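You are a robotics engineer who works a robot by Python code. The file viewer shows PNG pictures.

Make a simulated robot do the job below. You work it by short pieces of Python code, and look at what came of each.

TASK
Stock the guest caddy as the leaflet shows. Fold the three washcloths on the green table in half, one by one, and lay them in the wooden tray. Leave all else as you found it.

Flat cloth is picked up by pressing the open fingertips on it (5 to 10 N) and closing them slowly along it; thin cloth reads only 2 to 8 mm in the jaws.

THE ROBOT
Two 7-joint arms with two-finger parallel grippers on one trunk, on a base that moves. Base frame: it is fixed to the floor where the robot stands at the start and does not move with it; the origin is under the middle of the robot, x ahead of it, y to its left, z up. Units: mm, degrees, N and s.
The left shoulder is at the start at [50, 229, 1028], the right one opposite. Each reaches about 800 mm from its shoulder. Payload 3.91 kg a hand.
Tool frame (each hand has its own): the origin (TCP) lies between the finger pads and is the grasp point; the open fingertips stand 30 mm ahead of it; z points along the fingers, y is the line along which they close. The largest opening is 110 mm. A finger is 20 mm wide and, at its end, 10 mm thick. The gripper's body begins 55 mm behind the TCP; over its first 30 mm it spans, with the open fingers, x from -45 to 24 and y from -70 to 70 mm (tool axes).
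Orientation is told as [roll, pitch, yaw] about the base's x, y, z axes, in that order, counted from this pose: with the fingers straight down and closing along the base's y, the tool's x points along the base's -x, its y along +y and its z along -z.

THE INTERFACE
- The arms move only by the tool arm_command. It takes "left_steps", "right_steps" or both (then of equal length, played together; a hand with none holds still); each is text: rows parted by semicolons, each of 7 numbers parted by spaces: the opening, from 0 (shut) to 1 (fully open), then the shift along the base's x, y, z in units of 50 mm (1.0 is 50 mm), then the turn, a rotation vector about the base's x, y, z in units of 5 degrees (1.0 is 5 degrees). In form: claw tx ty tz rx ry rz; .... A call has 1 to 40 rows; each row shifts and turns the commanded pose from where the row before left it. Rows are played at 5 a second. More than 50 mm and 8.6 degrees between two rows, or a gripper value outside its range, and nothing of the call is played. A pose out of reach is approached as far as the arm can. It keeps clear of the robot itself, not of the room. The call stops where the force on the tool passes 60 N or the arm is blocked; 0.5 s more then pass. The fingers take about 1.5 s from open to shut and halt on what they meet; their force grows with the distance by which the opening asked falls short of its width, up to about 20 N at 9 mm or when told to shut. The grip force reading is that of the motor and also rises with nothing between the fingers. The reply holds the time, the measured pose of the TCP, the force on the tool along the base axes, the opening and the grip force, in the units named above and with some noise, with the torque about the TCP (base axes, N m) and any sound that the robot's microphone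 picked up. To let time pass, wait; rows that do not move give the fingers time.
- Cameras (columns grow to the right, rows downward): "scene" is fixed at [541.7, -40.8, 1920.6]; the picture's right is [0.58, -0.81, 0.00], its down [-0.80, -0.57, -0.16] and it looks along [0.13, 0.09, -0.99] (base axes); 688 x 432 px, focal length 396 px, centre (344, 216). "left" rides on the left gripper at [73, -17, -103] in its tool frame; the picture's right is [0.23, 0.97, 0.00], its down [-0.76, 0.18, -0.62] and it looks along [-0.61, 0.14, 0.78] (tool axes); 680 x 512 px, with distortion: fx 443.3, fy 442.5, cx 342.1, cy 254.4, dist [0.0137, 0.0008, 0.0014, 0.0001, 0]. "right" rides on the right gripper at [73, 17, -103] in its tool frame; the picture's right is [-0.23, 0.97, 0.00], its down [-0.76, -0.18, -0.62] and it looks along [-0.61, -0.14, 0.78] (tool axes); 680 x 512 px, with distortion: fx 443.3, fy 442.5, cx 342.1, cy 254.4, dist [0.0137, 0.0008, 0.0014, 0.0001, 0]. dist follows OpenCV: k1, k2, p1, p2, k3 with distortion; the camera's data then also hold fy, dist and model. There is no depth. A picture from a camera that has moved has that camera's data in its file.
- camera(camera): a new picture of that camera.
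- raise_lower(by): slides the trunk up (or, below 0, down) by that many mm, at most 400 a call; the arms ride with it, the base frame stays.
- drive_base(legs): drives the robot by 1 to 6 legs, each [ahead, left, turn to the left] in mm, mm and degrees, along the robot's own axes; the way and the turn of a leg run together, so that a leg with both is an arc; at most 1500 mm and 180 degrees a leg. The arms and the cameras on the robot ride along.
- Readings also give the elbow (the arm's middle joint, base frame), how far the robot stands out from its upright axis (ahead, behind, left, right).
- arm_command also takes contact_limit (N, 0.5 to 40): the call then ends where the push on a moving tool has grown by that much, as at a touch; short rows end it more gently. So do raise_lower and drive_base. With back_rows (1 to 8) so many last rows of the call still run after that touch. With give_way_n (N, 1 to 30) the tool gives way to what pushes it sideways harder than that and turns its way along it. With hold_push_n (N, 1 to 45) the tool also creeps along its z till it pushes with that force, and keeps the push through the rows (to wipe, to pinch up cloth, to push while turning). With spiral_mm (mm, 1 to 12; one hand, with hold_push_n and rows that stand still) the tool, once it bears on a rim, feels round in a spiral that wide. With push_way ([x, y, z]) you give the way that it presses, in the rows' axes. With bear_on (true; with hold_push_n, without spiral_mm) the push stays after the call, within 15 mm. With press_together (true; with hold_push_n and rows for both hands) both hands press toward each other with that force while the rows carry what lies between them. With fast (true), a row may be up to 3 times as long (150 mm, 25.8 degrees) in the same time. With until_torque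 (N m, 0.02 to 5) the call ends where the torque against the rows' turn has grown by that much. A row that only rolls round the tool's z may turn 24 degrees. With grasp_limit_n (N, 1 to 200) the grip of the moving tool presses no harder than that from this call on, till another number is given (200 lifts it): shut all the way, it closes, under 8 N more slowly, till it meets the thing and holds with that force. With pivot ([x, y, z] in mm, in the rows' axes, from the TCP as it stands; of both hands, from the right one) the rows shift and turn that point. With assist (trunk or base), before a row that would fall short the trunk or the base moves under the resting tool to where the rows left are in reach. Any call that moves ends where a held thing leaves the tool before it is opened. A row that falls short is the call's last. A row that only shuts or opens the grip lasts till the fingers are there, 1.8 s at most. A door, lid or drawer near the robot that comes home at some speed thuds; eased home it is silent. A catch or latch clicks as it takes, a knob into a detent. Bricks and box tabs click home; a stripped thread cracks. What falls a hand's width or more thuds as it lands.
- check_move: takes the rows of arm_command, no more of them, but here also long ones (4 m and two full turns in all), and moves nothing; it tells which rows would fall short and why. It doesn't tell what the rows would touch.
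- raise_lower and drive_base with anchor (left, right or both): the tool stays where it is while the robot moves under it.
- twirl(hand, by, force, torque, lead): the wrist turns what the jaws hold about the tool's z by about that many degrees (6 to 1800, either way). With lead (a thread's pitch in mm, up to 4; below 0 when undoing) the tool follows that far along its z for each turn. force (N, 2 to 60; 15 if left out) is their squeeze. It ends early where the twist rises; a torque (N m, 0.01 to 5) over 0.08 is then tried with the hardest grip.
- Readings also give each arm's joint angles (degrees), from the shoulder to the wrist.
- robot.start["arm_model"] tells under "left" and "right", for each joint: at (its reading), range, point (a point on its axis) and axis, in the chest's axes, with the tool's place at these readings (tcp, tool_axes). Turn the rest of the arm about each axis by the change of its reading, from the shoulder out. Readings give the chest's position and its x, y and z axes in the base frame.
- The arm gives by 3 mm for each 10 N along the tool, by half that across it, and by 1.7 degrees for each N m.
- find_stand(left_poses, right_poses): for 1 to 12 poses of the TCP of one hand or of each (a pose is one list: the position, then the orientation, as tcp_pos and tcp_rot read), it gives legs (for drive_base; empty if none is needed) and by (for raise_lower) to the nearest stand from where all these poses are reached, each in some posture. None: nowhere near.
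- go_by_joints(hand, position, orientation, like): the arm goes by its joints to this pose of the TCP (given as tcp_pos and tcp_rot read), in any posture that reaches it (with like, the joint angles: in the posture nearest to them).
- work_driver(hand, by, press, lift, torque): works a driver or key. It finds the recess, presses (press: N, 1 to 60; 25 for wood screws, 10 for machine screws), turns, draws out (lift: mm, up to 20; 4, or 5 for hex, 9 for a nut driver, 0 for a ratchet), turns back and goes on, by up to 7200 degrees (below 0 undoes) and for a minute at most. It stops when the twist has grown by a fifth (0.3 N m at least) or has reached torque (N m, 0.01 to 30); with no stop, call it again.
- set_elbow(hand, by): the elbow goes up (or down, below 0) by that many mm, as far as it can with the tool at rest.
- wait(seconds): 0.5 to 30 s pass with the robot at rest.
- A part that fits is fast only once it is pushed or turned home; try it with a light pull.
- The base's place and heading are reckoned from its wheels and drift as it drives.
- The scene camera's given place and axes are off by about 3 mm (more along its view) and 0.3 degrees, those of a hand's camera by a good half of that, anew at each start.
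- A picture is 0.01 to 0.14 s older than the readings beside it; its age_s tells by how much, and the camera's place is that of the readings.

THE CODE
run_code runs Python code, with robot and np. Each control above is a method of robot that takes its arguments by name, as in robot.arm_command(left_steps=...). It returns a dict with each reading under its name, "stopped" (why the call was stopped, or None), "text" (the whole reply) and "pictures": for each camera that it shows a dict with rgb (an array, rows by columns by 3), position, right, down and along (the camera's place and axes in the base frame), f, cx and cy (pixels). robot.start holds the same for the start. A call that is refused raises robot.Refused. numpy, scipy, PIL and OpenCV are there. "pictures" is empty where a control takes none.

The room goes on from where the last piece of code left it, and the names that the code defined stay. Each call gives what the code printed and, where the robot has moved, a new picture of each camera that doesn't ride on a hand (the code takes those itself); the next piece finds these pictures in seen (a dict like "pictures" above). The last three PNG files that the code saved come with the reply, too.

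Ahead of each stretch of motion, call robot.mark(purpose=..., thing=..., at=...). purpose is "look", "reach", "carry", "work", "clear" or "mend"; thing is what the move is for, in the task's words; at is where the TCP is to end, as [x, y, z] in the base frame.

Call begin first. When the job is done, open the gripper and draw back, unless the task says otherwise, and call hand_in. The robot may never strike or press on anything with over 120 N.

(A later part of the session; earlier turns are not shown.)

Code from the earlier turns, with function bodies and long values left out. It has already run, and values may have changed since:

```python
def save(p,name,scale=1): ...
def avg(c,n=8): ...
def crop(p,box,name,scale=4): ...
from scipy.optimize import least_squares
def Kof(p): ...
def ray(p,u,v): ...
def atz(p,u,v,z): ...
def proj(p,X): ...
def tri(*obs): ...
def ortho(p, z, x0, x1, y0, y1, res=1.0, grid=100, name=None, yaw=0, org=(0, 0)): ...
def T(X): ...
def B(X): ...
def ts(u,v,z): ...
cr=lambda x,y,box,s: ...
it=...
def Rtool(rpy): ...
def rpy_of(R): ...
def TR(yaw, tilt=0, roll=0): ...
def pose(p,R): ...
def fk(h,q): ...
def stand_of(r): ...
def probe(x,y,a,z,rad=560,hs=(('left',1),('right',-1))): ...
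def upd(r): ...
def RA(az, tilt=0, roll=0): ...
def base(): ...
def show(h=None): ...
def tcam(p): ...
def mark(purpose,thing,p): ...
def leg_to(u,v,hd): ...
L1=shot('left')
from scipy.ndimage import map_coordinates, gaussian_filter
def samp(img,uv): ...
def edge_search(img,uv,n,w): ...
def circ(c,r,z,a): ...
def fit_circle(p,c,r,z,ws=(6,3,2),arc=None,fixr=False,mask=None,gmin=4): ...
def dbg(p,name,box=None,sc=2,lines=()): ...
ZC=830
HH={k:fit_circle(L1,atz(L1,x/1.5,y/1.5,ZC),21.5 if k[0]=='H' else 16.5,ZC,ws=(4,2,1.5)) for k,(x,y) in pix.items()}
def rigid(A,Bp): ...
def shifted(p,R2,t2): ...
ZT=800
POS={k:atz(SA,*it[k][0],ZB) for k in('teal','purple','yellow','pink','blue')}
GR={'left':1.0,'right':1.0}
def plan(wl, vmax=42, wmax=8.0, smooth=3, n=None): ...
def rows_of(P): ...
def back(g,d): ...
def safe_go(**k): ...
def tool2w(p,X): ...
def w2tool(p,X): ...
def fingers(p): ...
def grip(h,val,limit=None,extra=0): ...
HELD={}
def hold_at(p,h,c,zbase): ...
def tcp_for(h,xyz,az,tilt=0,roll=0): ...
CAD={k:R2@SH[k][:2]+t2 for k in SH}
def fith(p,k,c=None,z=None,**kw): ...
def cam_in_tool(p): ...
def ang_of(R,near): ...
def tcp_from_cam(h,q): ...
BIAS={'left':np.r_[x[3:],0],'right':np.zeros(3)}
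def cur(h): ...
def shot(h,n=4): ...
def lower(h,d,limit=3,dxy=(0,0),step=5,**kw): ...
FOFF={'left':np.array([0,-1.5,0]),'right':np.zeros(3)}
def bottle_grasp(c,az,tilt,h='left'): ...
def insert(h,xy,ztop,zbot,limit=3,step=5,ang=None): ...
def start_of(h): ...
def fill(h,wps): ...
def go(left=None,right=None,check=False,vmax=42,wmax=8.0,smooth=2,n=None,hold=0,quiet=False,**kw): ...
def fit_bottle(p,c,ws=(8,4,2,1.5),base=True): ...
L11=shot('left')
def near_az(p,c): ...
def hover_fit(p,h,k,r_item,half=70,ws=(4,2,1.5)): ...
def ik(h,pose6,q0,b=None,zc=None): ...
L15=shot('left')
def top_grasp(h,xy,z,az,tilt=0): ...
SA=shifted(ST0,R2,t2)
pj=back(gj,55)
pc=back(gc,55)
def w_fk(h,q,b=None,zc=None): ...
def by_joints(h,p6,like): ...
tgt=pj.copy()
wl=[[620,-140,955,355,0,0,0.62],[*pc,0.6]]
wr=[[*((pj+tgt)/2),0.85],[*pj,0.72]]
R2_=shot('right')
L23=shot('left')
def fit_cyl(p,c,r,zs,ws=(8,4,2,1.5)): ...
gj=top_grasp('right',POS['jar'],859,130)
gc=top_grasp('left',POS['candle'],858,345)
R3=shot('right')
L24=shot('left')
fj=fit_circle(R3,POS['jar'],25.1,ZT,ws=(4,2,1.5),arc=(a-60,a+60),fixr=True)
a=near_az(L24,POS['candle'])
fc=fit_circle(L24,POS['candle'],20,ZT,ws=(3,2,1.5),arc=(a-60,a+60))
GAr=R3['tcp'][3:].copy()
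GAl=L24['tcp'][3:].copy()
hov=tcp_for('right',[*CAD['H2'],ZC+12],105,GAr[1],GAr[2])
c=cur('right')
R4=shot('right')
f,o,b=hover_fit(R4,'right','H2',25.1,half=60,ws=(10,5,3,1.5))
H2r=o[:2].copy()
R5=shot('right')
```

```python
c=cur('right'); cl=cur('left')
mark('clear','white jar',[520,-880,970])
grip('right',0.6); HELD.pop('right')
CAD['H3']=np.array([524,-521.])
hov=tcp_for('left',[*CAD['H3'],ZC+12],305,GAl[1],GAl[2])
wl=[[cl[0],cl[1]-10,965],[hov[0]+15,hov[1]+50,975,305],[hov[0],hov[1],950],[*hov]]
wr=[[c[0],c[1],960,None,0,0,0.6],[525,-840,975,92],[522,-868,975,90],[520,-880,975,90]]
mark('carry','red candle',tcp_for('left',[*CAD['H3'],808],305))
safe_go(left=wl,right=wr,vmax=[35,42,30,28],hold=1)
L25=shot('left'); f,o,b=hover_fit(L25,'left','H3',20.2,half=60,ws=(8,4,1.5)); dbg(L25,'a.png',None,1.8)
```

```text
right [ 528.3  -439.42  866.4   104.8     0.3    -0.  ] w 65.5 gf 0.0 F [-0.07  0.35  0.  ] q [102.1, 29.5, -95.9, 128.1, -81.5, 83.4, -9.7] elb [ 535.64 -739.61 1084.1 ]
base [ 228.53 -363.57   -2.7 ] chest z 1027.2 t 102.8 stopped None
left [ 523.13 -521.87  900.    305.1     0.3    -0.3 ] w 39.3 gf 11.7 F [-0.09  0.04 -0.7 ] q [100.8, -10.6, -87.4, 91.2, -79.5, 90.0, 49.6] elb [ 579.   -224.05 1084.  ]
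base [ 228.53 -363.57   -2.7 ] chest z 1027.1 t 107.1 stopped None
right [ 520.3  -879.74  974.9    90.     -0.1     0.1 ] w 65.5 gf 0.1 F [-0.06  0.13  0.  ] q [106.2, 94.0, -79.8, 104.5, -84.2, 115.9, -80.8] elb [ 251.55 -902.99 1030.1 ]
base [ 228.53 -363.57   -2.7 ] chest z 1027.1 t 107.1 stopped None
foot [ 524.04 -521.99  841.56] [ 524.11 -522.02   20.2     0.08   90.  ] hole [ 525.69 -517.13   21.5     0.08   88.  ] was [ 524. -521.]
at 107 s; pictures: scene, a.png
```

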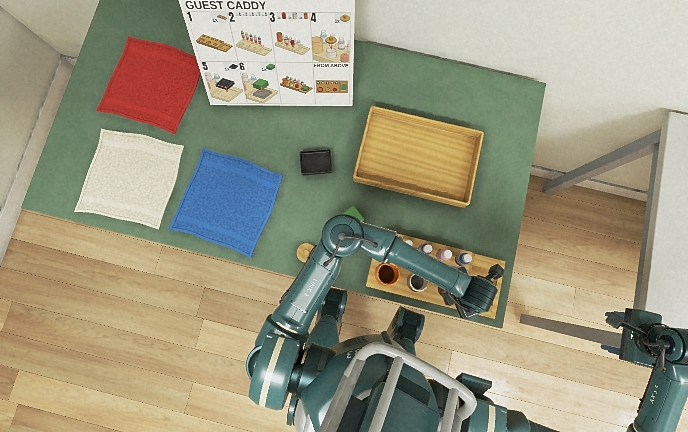

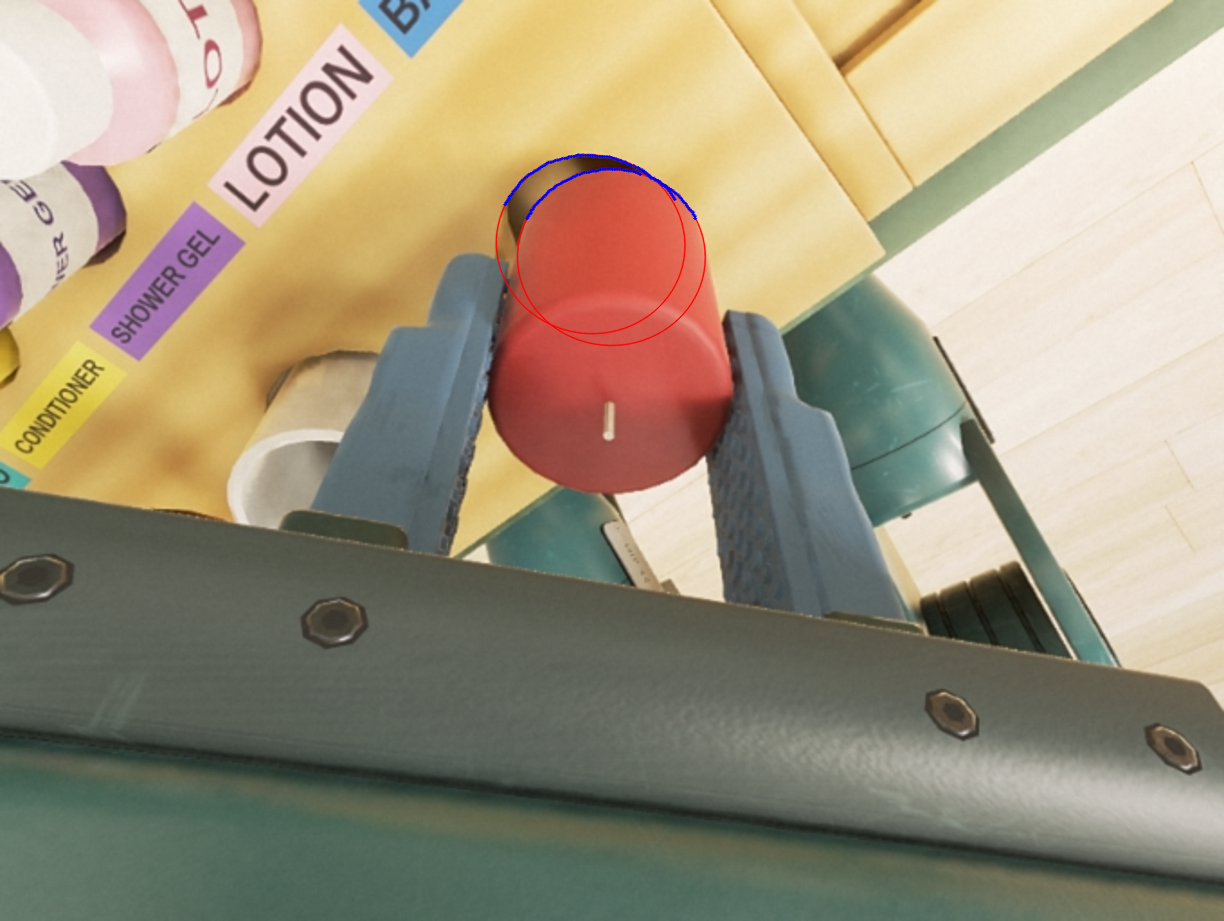

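```python
a=near_az(L25,o); o2=fit_circle(L25,o,21.5,ZC,ws=(2,1.5),arc=(a-20,a+85),fixr=True); print(o2)
cA=atz(L1,166/1.5,80/1.5,ZC); cB=atz(L25,884/1.8,251/1.8,ZC); print('corner',cA,cB,'H3 from corner',cB[:2]+HH['H3'][:2]-cA[:2])
dbg(L25,'a.png',(240,60,420,220),5)
assert np.linalg.norm(o2[:2]-o[:2])<1.2
CAD['H3']=(o2[:2]+o[:2])/2
b=insert('left',CAD['H3'],ZC,806,step=4)
```

```text
[ 525.71 -516.98   21.5     0.09   90.  ]
corner [ 479.12 -569.16  830.  ] [ 480.49 -567.05  830.  ] H3 from corner [ 525.78 -517.89]
  > stopped in row 11 (left hand): the force on the tool changed by as much as was asked; the commanded pose now lies on the row's line, as far along as the tool got
held base [ 526.33 -516.91  807.43] F [-0.04 -0.09  0.1 ] w 39.3
at 110 s; pictures: scene, a.png
```

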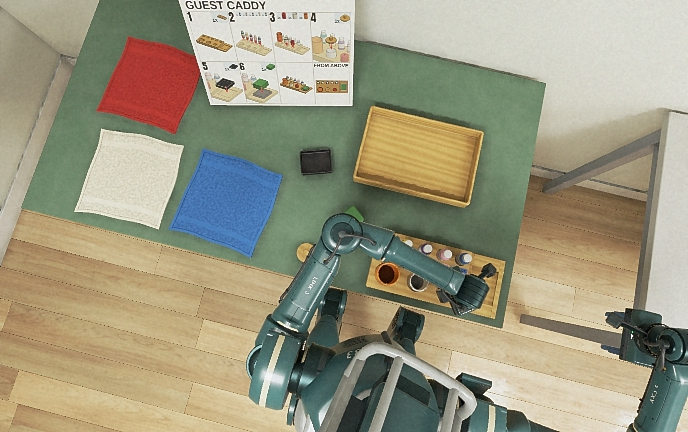

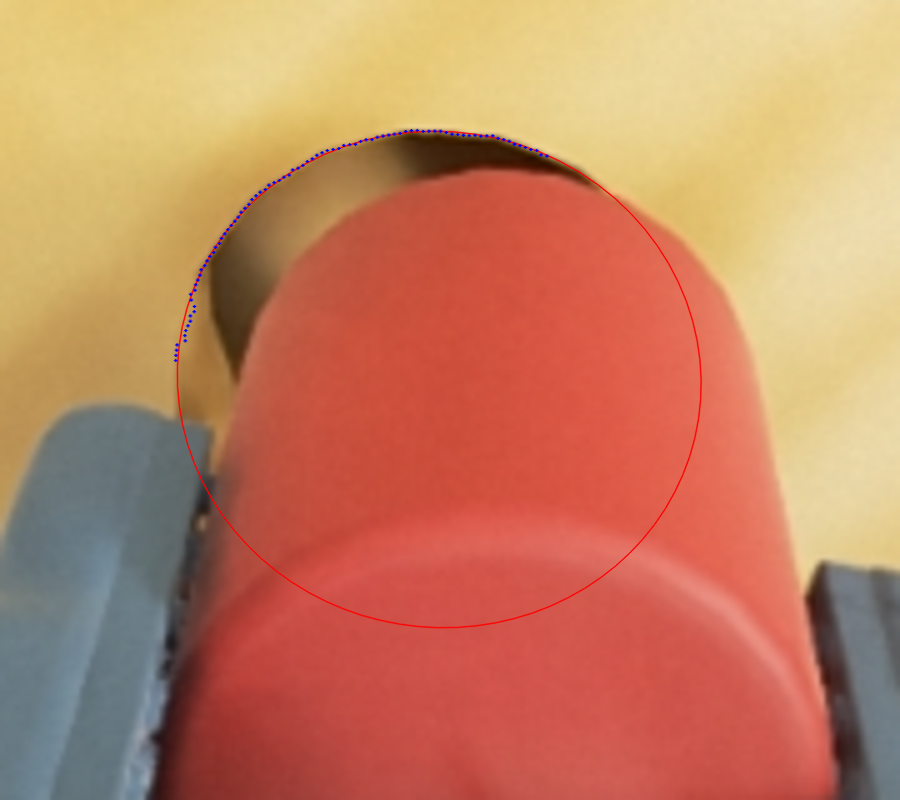

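```python
c=cur('left')
mark('clear','red candle',[c[0],c[1],950])
grip('left',0.52); HELD.pop('left')
POS['lid']=np.array([531.,-128])
g=top_grasp('left',POS['lid'],840,340,-8); pre=back(g,55)
w=[[c[0],c[1],950,None,0,0,0.52],[545,-230,950,335,-8,0,0.4],[*pre,0.36]]
go(left=w+[g],check=True)
mark('reach','wooden lid',g)
safe_go(left=w,hold=1,vmax=[35,42,42])
L26=shot('left'); save(L26,'a.png',1.8)
```

```text
left [ 525.65 -517.17  865.7   305.1     0.4    -0.3 ] w 57.1 gf 0.1 F [ 0.   0.  -0.1] q [97.7, -9.8, -91.0, 92.9, -82.6, 86.9, 50.0] elb [ 582.87 -220.31 1067.  ]
base [ 228.53 -363.57   -2.7 ] chest z 1027.1 t 110.5 stopped None
15 rows every row is in reach
left [ 536.99 -130.96  893.9   340.1    -8.1    -0.1 ] w 40.9 gf 0.0 F [ 0.13  0.06 -0.2 ] q [95.2, 66.1, -83.3, 133.0, -74.2, 102.0, 51.2] elb [ 441.97  133.19 1043.1 ]
base [ 228.53 -363.57   -2.7 ] chest z 1027.1 t 113.7 stopped None
at 114 s; pictures: scene, a.png
```

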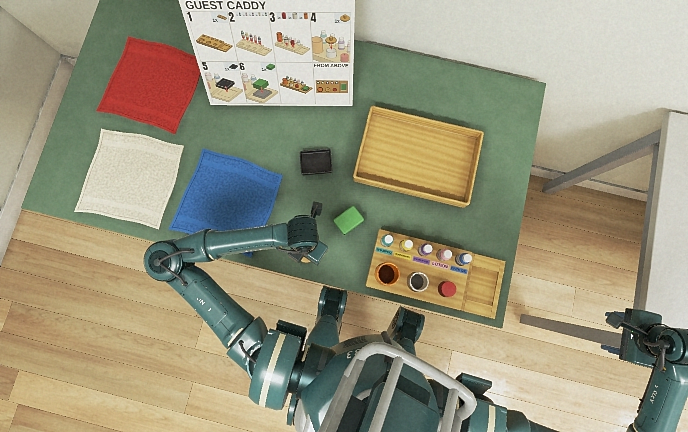

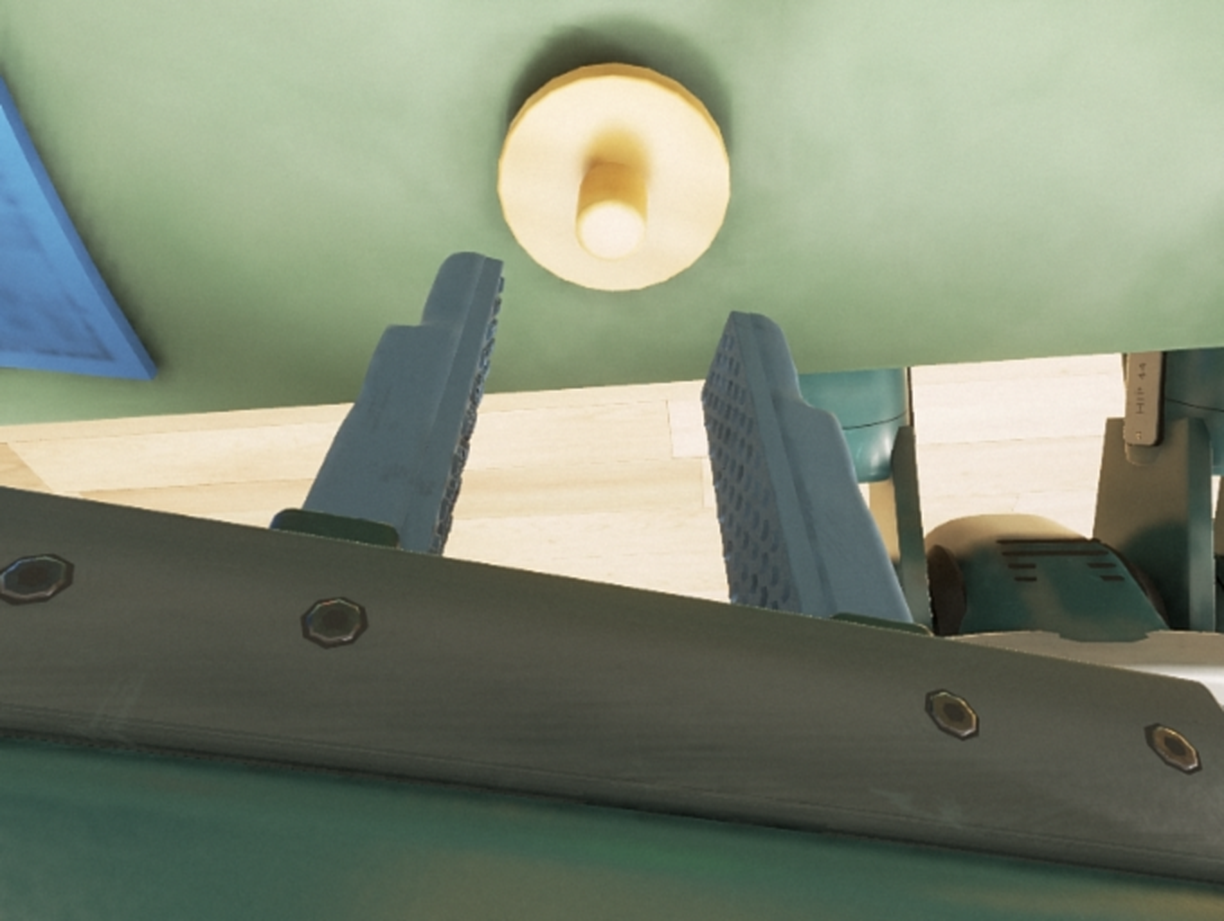

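```python
a=near_az(L26,POS['lid'])
for z in (806,810,814,818):
    f1=fit_circle(L26,atz(L26,613/1.8,180/1.8,z),27.5*(985-z)/175,z,ws=(5,3,1.5),arc=(a+75,a+285))
    f2=fit_circle(L23,atz(L23,700/1.6,425/1.6,z),f1[2],z,ws=(6,3,1.5),arc=(60,190),fixr=True,mask=lambda e:e[:,0]<425)
    f3=fit_circle(SA,atz(SA,*it['lid'][0],z),27.5,z,ws=(1.5,1))
    print(z,f1,f2,f3[2])
for z in (825,830,835,840): print('knob',z,fit_circle(L26,atz(L26,611/1.8,229/1.8,z),7,z,ws=(3,2,1.5),arc=(a+80,a+280)))
L26['dbg']=[];dbg(L23,'b.png',(370,200,480,320),5); SA['dbg']=[]
crop(L26,(260,20,420,180),'a.png',5); crop(L15,(255,135,375,225),'c.png',6)
```

```text
806 [ 530.18 -127.16   27.77    0.03   90.  ] [ 528.09 -131.08   27.77    0.08   72.  ] 27.28666812326122
810 [ 532.27 -127.55   27.15    0.05   90.  ] [ 531.48 -129.9    27.15    0.08   72.  ] 27.19942786618196
814 [ 534.36 -127.93   26.53    0.05   90.  ] [ 534.85 -128.72   26.53    0.1    72.  ] 27.13300357887529
818 [ 536.46 -128.32   25.91    0.05   90.  ] [ 538.24 -127.54   25.91    0.1    72.  ] 27.0141848263751
knob 825 [ 531.13 -127.21    6.71    0.07   90.  ]
knob 830 [ 534.08 -127.78    6.55    0.08   90.  ]
knob 835 [ 536.99 -128.32    6.35    0.07   90.  ]
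knob 840 [ 539.95 -128.88    6.19    0.06   90.  ]
at 114 s; pictures: b.png, a.png, c.png
```

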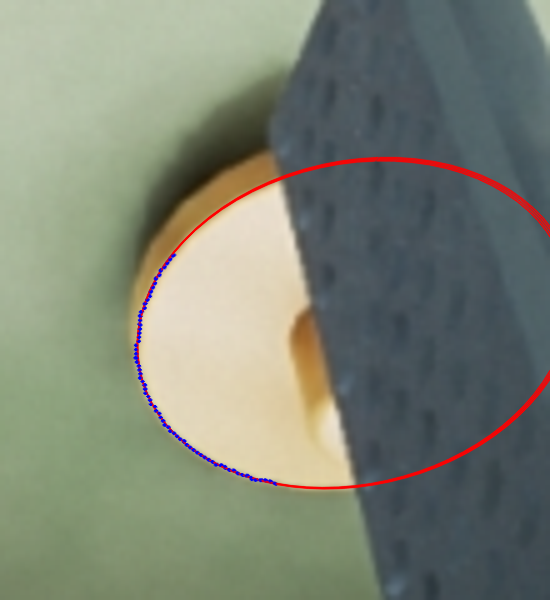

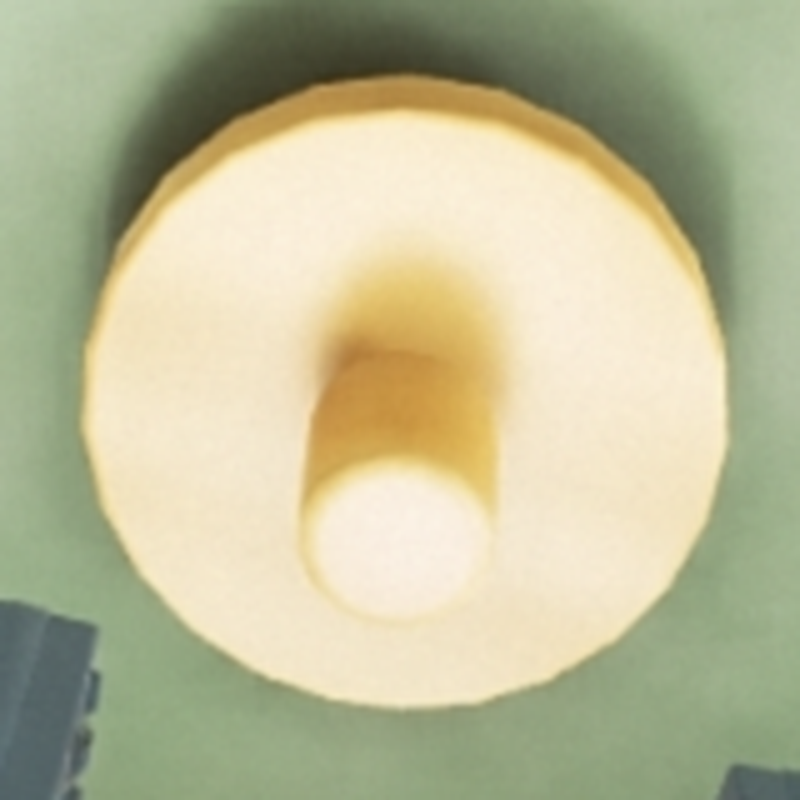

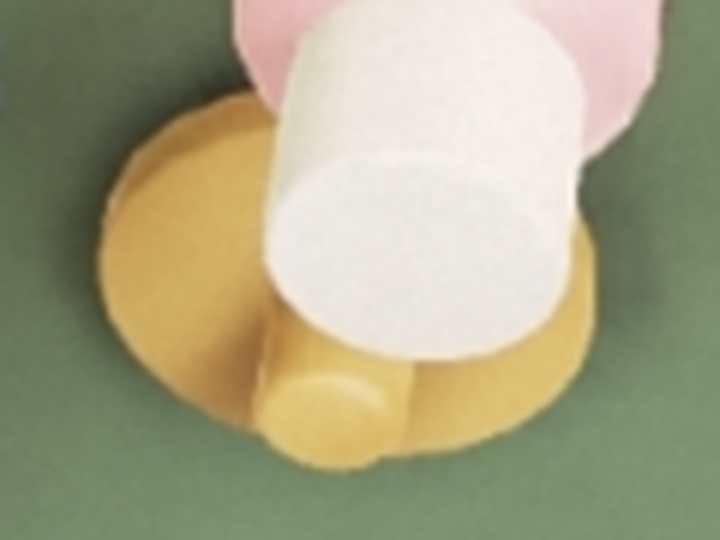

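```python
POS['lid']=np.array([533.3,-127.7])
def tip_pose(h,xyz,az,tilt=0,roll=0):
    R=RA(az,tilt,roll); return np.array([*(np.array(xyz,float)-R@(FOFF[h]+[0,0,30])),az,tilt,roll])
g=tip_pose('left',[POS['lid'][0]-0.5,POS['lid'][1],817],340,-8)
safe_go(left=[[*back(g,22),0.32],[*g,0.27]],vmax=20)
grip('left',0,12)
L27=shot('left'); a=near_az(L27,POS['lid'])
fl=fit_circle(L27,POS['lid'],26.8,806,ws=(4,2,1.5),arc=(a-45,a+45),fixr=True); ft=fit_circle(L27,POS['lid'],26.8,812,ws=(3,2,1.5),arc=(a+140,a+220),fixr=True); print(fl,ft)
dbg(L27,'b.png',(200,100,480,340),3)
```

```text
left [ 536.21 -130.22  846.1   340.1    -8.1     0.  ] w 29.8 gf 0.0 F [ 0.04  0.09 -0.2 ] q [90.7, 66.9, -89.2, 134.2, -82.6, 96.0, 50.2] elb [ 438.94  135.59 1029.9 ]
base [ 228.53 -363.57   -2.7 ] chest z 1027.9 t 115.2 stopped None
left [ 536.23 -130.44  847.2   340.1    -8.1     0.  ] w 14.9 gf 11.9 F [ 0.13  0.06 -0.1 ] q [90.7, 66.9, -89.1, 134.3, -82.4, 96.2, 50.3] elb [ 438.94  135.59 1029.9 ]
base [ 228.53 -363.57   -2.7 ] chest z 1027.9 t 116.4 stopped None
[ 532.93 -127.95   26.8     0.07   90.  ] [ 532.81 -127.62   26.8     0.15   63.  ]
at 116 s; pictures: scene, b.png
```

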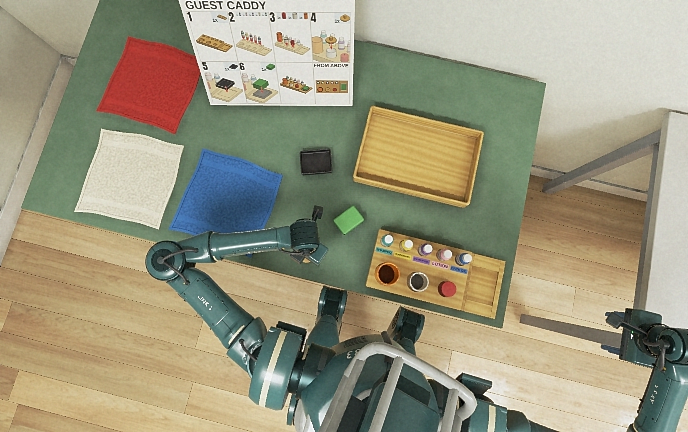

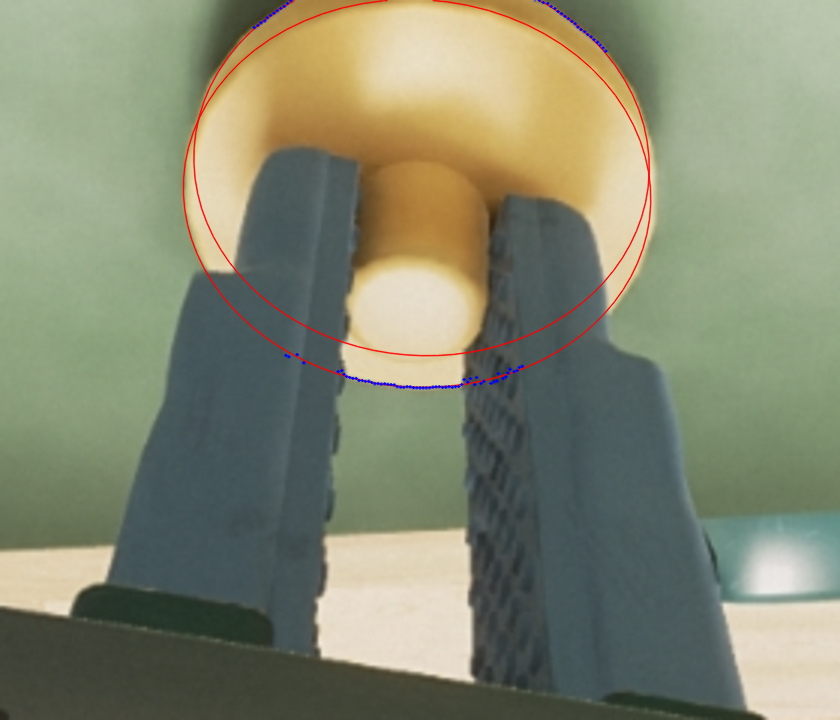

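```python
hold_at(L27,'left',(fl+ft)/2,ZT); GA=L27['tcp'][3:].copy(); c=cur('left')
JAR=np.array([526.5,-437.])
hov=tcp_for('left',[*JAR,885],340,GA[1],GA[2])
mark('carry','wooden lid',tcp_for('left',[*JAR,857],340,-8))
safe_go(left=[[c[0]+5,c[1]-40,c[2]+75],[hov[0],-260,962],[hov[0],hov[1],962],[*hov]],vmax=[38,42,38,22],hold=1)
L28=shot('left'); a=near_az(L28,JAR); b=tool2w(L28,HELD['left']['base'])[0]
fl=fit_circle(L28,b,26.8,b[2]+6,ws=(3,2,1.5),arc=(a-45,a+45),fixr=True); print('lid',b,fl)
dbg(L28,'a.png',(150,0,560,320),3,[circ(JAR,25.1,863,np.linspace(0,6.3,60)),circ(JAR,27,830,np.linspace(0,6.3,60))])
```

```text
{'base': array([ 2.33, -1.36, 47.28]), 'axis': array([-0.14,  0.  , -0.99])}
left [ 530.33 -439.77  932.1   340.     -8.1    -0.1 ] w 14.9 gf 11.9 F [ 0.13  0.06 -0.3 ] q [104.0, 3.4, -85.9, 100.2, -67.4, 93.6, 80.4] elb [ 587.69 -149.01 1102.8 ]
base [ 228.53 -363.57   -2.7 ] chest z 1026.8 t 119.4 stopped None
lid [ 526.75 -437.51  884.88] [ 526.8  -437.7    26.8     0.08   90.  ]
at 119 s; pictures: scene, a.png
```

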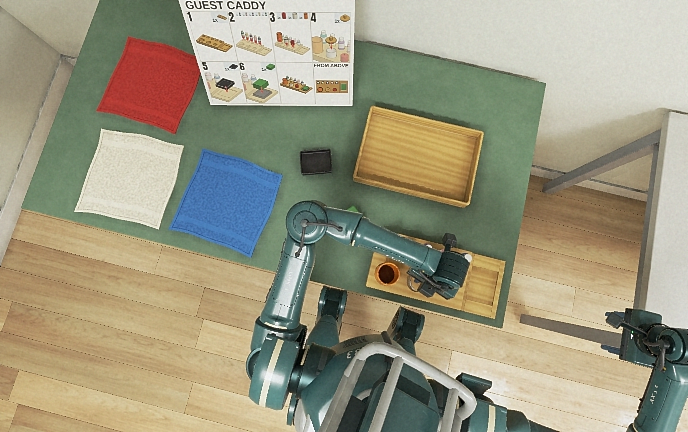

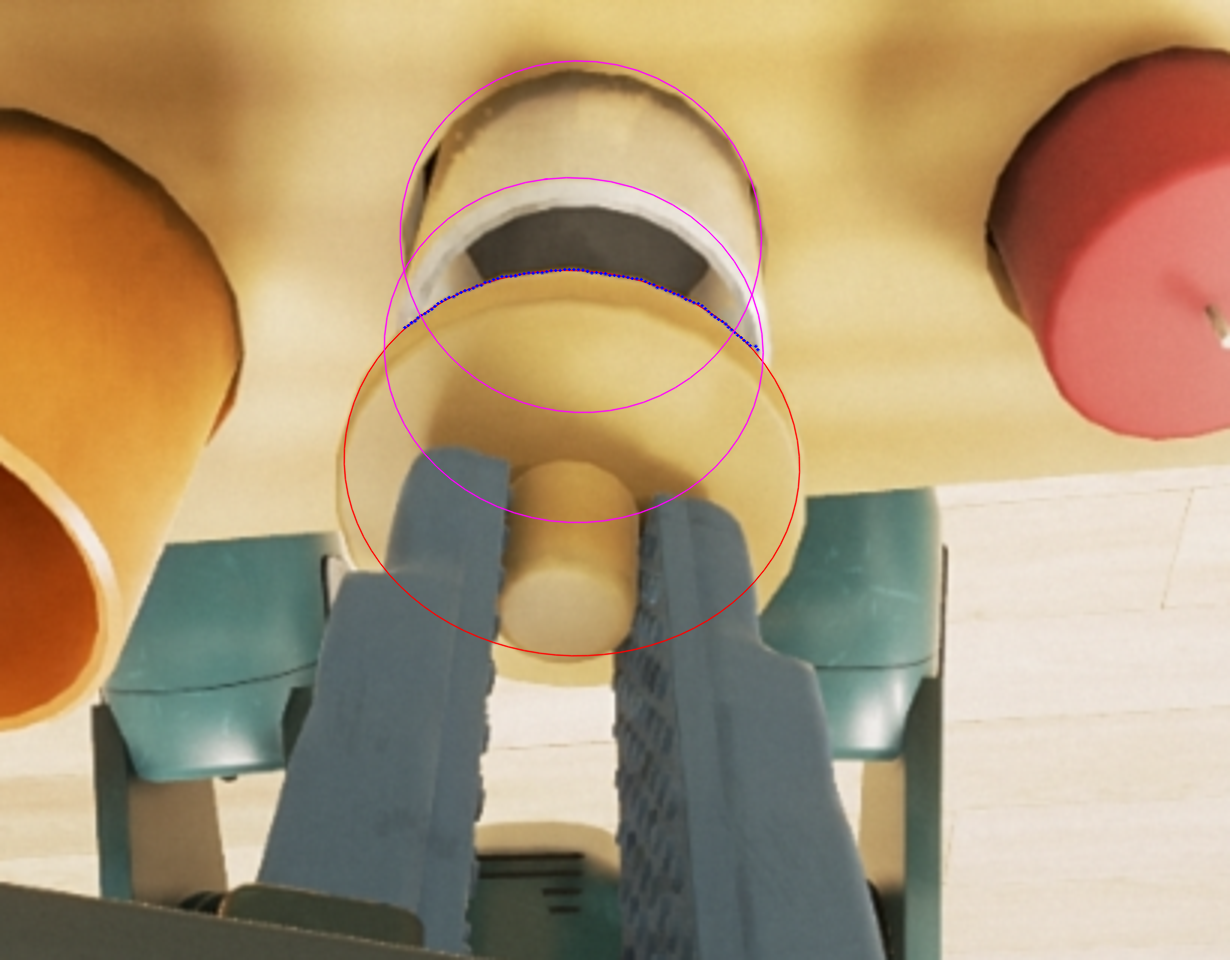

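```python
ji=fit_circle(R2_,[808.5,-627.7],22,855,ws=(2,1.5),arc=(60,200)); print('inner',ji); R2_['dbg']=[]
j1=fit_circle(L28,JAR+[-1,-1],ji[2],863,ws=(3,2,1.5),arc=(a-50,a+50),fixr=True); j2=fit_circle(L28,j1,25.1,863,ws=(1.5,1),arc=(a-80,a+80),fixr=True); j3=fit_circle(L28,j1,27,830,ws=(3,2,1.5),arc=(a-70,a+70),fixr=True)
print(j1,j2,j3); dbg(L28,'a.png',(260,0,430,150),6)
```

```text
inner [ 808.4  -627.76   21.92    0.03   90.  ]
[ 526.12 -438.04   21.92    0.07   90.  ] [ 526.06 -438.09   25.1     0.01   90.  ] [ 525.21 -437.43   27.      0.09   90.  ]
at 119 s; pictures: a.png
```

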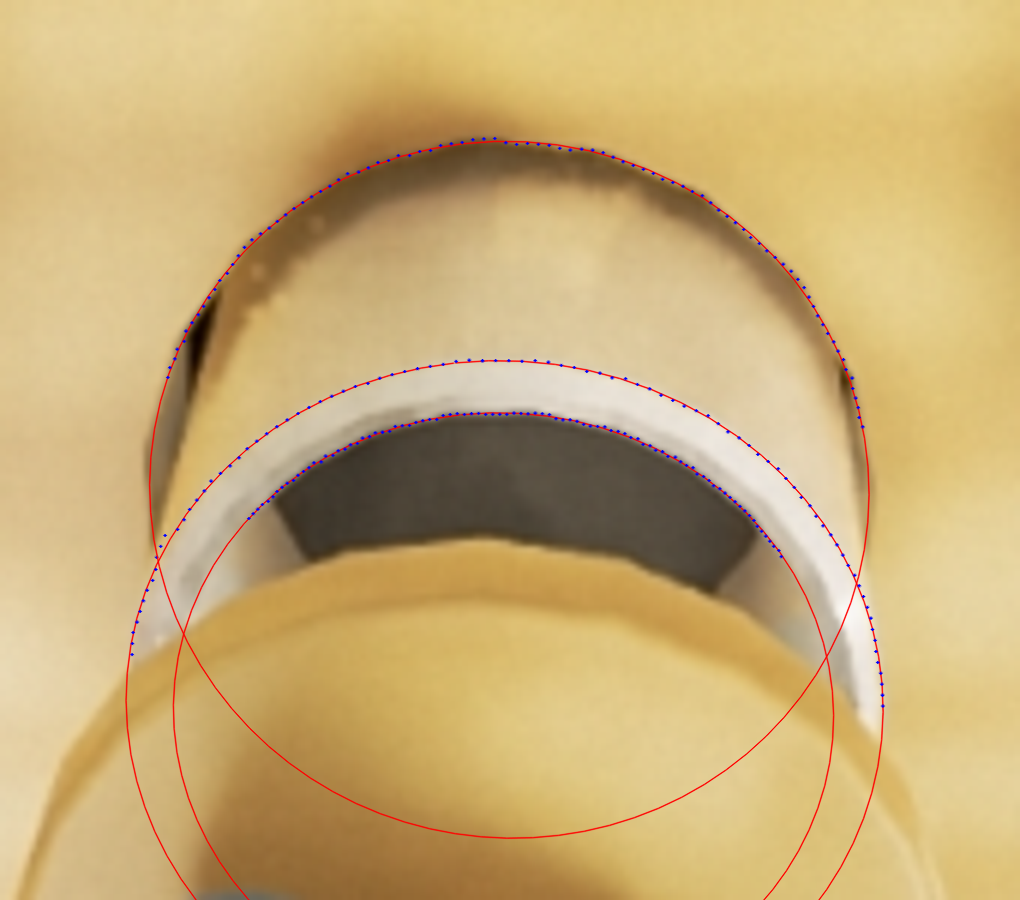

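```python
JAR=np.array([526.0,-437.9])
b=insert('left',JAR,865,855,limit=3,step=4)
L29=shot('left'); save(L29,'a.png',1.5)
```

```text
> stopped in row 9 (left hand): the force on the tool changed by as much as was asked; the commanded pose now lies on the row's line, as far along as the tool got
held base [ 525.97 -437.23  855.66] F [0.  0.  0.1] w 14.9
at 122 s; pictures: scene, a.png
```

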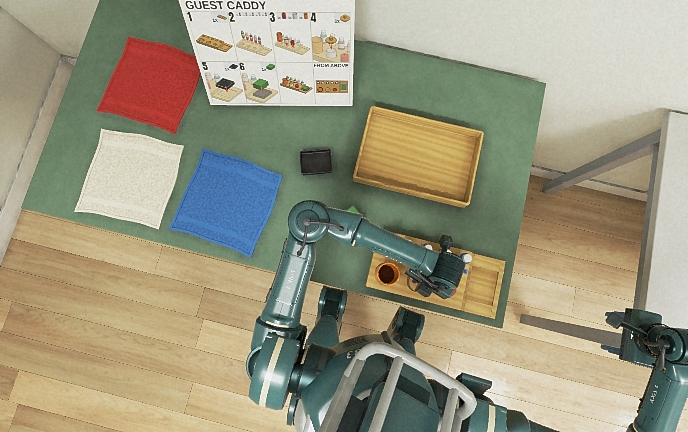

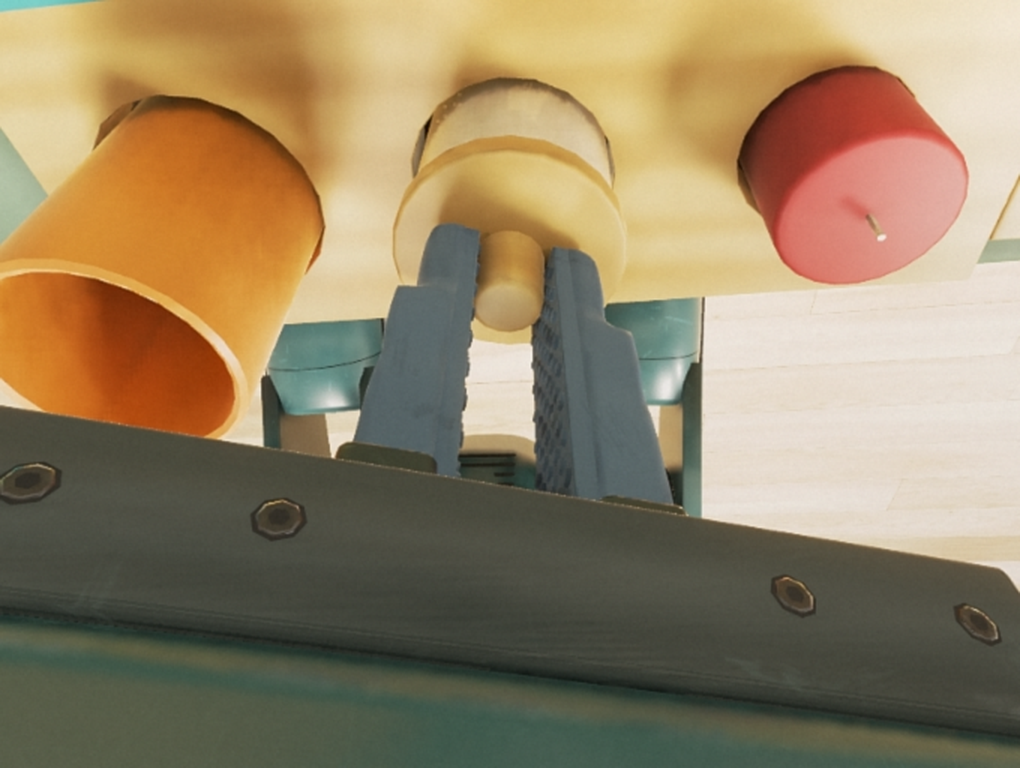

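```python
c=cur('left')
mark('clear','wooden lid',[c[0],c[1],950])
grip('left',0.27); HELD.pop('left')
POS['dish']=np.array([794.,-91])
g=top_grasp('left',POS['dish'],838,376); pre=back(g,55)
w=[[c[0],c[1],955,None,None,0,0.27],[pre[0]-40,pre[1]-50,945,372,0,0,1],[*pre,1]]
mark('reach','black soap dish',g)
safe_go(left=w,hold=1,vmax=[32,42,35])
L30=shot('left'); save(L30,'a.png',1.8)
ortho(L30,812,720,870,-170,-10,0.2,20,'b.png')
```

```text
left [ 529.63 -439.92  902.8   340.     -8.1     0.  ] w 29.8 gf 0.1 F [-0.04 -0.09 -0.2 ] q [101.4, 3.4, -88.7, 101.6, -70.4, 90.9, 80.8] elb [ 592.   -149.54 1089.1 ]
base [ 228.53 -363.57   -2.7 ] chest z 1026.8 t 122.4 stopped None
left [793.92 -91.77 892.9  376.1   -0.     0.  ] w 108.8 gf 0.0 F [-0.35 -0.07 -0.3 ] q [97.8, 43.7, -92.6, 74.0, -85.4, 94.2, 48.8] elb [ 531.33   54.48 1058.9 ]
base [ 228.53 -363.57   -2.7 ] chest z 1027.7 t 126.1 stopped None
at 126 s; pictures: scene, a.png, b.png
```

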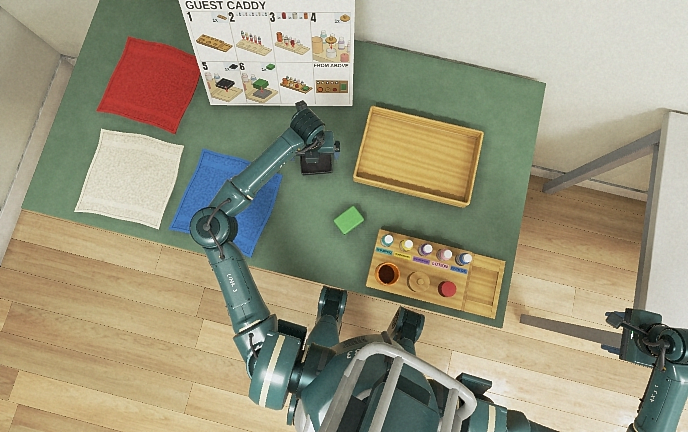

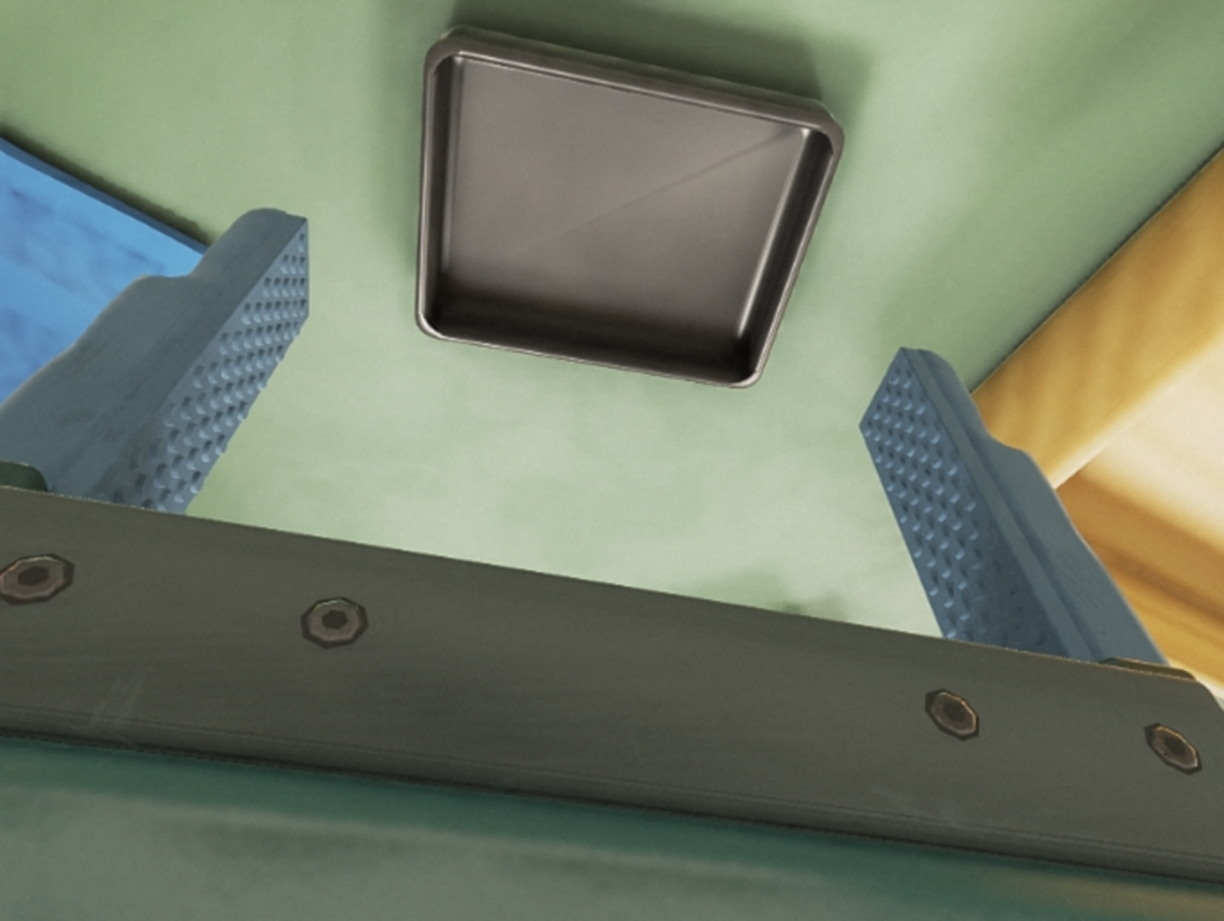

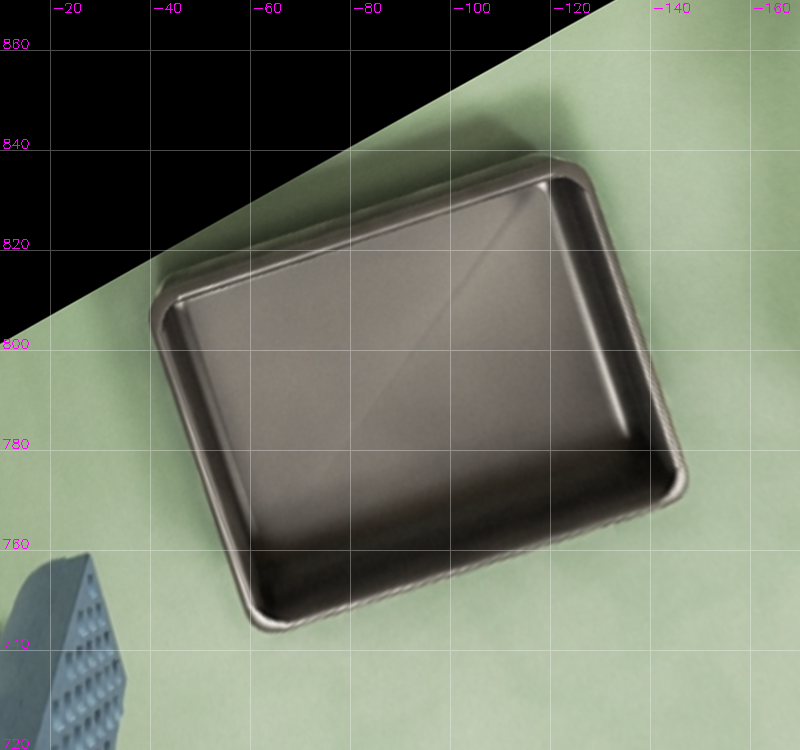

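```python
def rect_sides(x,z,n=24,frac=0.72):
    c=np.array(x[:2]); e1=np.array([np.cos(np.radians(x[2])),np.sin(np.radians(x[2]))]); e2=np.array([-e1[1],e1[0]])
    t=np.linspace(-frac,frac,n)[:,None]; zz=np.broadcast_to(z,4); out=[]
    for i,(nn,tt,a,b) in enumerate(((e1,e2,x[3],x[4]),(e2,e1,x[4],x[3]),(-e1,e2,x[3],x[4]),(-e2,e1,x[4],x[3]))):
        P=c+nn*a/2+t*tt*b/2; out.append((np.c_[P,np.full(n,zz[i])],nn,tt,a/2))
    return out   # sides: +e1,+e2,-e1,-e2
def rect_line(x,z):
    c=np.array(x[:2]); e1=np.array([np.cos(np.radians(x[2])),np.sin(np.radians(x[2]))]); e2=np.array([-e1[1],e1[0]])
    return np.array([[*(c+a*e1*x[3]/2+b*e2*x[4]/2),z] for a,b in((1,1),(1,-1),(-1,-1),(-1,1),(1,1))])
def fit_rect(p,x,z,sides=(0,1,2,3),ws=(5,3,2),fix=False,mask=None,frac=0.72,gmin=4):
    img=gaussian_filter(p['rgb'],(0.6,0.6,0)); x=np.array(x,float); x0=x.copy(); zz=np.broadcast_to(z,4)
    for w in ws:
        obs=[];E=[]
        for i,(P,nn,tt,a) in enumerate(rect_sides(x,z,frac=frac)):
            if i not in sides: continue
            uv=proj(p,P); tg=proj(p,P+[*tt,0])-uv; tg/=np.linalg.norm(tg,axis=1)[:,None]
            e,g=edge_search(img,uv,np.stack([tg[:,1],-tg[:,0]],1),w)
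            ok=(g>gmin)&(e[:,0]>2)&(e[:,1]>2)&(e[:,0]<img.shape[1]-3)&(e[:,1]<img.shape[0]-3)
            if mask is not None: ok&=mask(e)
            if ok.sum(): obs.append((i,np.array([atz(p,*k,zz[i]) for k in e[ok]])[:,:2])); E.append(e[ok])
        def f(y):
            S=rect_sides(y,z,2); return np.concatenate([(X-y[:2])@S[i][1]-S[i][3] for i,X in obs]+[(y[3:]-x0[3:])*(30 if fix else 0.01),(y[:3]-x0[:3])*0.01])
        s=least_squares(f,x,loss='soft_l1',f_scale=0.2); x=s.x
    p.setdefault('dbg',[]).append((np.vstack(E),proj(p,rect_line(x,max(zz)))))
    return x,np.median(np.abs(s.fun)),[(i,len(X)) for i,X in obs]
for h in (812,815,818):
    print(h,fit_rect(L30,[790.5+(h-812)*0.37,-93.5+(h-812)*0.2,18,70,91],[800,h,h,h],ws=(4,2,1.5)))
dbg(L30,'a.png',(215,0,490,230),4)
print('scene',fit_rect(SA,[797,-85,18,69,90],815,ws=(1.5,1,1)));SA['dbg']=[]
for z in (813,815,817): print('pocket',z,fit_rect(L11,[558,-617,-0.8,95,73.5],z,ws=(4,2,1.5),gmin=2))
dbg(L11,'b.png',(380,0,680,310),3)
```

```text
812 (array([790.07, -93.08,  18.31,  68.94,  90.05]), np.float64(0.018351270112987095), [(0, 24), (1, 24), (2, 24), (3, 24)])
815 (array([792.12, -92.16,  18.32,  69.77,  88.58]), np.float64(0.024659467149191983), [(0, 24), (1, 24), (2, 24), (3, 24)])
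818 (array([793.28, -92.72,  18.25,  67.96,  89.37]), np.float64(0.07588819154494075), [(0, 24), (1, 24), (2, 24), (3, 24)])
scene (array([796.82, -85.62,  17.64,  65.35,  89.39]), np.float64(0.5415635743160081), [(0, 24), (1, 24), (2, 24), (3, 24)])
pocket 813 (array([ 556.52, -617.48,   -0.73,   95.74,   75.16]), np.float64(0.03277284107429779), [(0, 24), (1, 24), (2, 24), (3, 24)])
pocket 815 (array([ 557.75, -617.05,   -0.73,   94.75,   74.39]), np.float64(0.023391989060698393), [(0, 24), (1, 24), (2, 24), (3, 24)])
pocket 817 (array([ 558.98, -616.63,   -0.72,   93.77,   73.64]), np.float64(0.027235186327700944), [(0, 24), (1, 24), (2, 24), (3, 24)])
at 126 s; pictures: a.png, b.png
```

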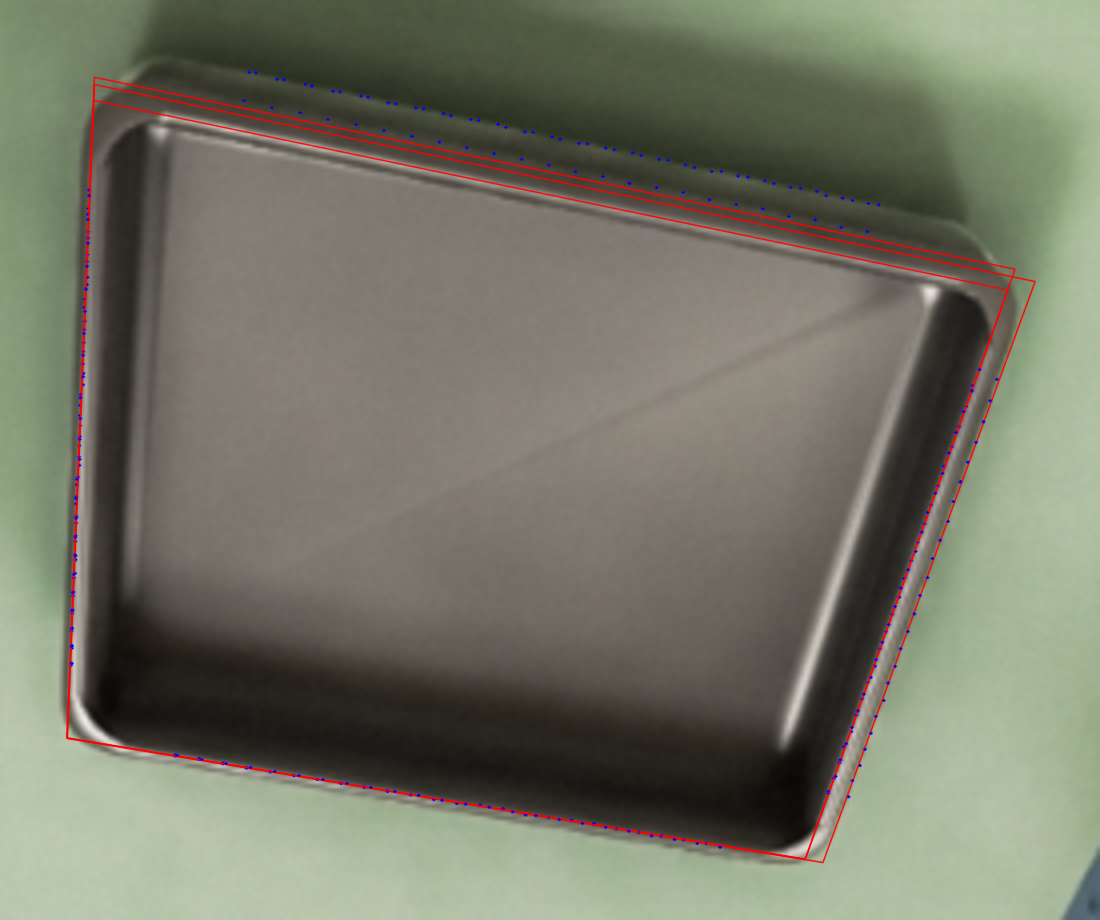

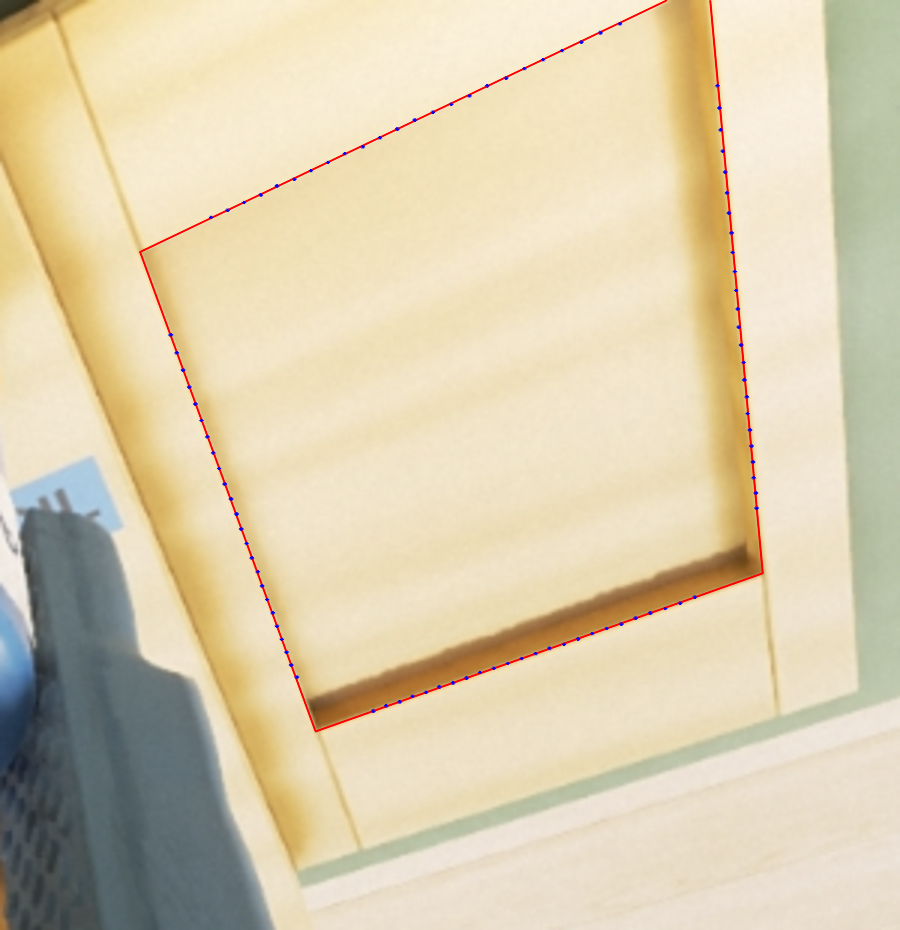

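```python
g=tip_pose('left',[791.5,-92.8,807],378.3)
safe_go(left=[[*back(g,25),1],[*g,0.97]],vmax=22)
grip('left',0,12)
L31=shot('left'); save(L31,'a.png',1.8)
ortho(L31,815,730,850,-160,-25,0.15,20,'b.png')
```

```text
left [791.73 -94.02 837.4  378.2   -0.    -0.1 ] w 108.8 gf 0.0 F [-0.19  0.07 -0.2 ] q [92.3, 44.3, -93.9, 75.8, -87.8, 88.2, 52.0] elb [ 531.33   56.63 1036.1 ]
base [ 228.53 -363.57   -2.7 ] chest z 1027.7 t 127.4 stopped None
left [791.76 -93.93 837.3  378.2   -0.     0.  ] w 89.5 gf 11.6 F [-0.04 -0.09 -0.1 ] q [92.3, 44.3, -93.9, 75.8, -87.8, 88.2, 52.0] elb [ 531.33   56.63 1036.1 ]
base [ 228.53 -363.57   -2.7 ] chest z 1027.7 t 128.6 stopped None
at 129 s; pictures: scene, a.png, b.png
```

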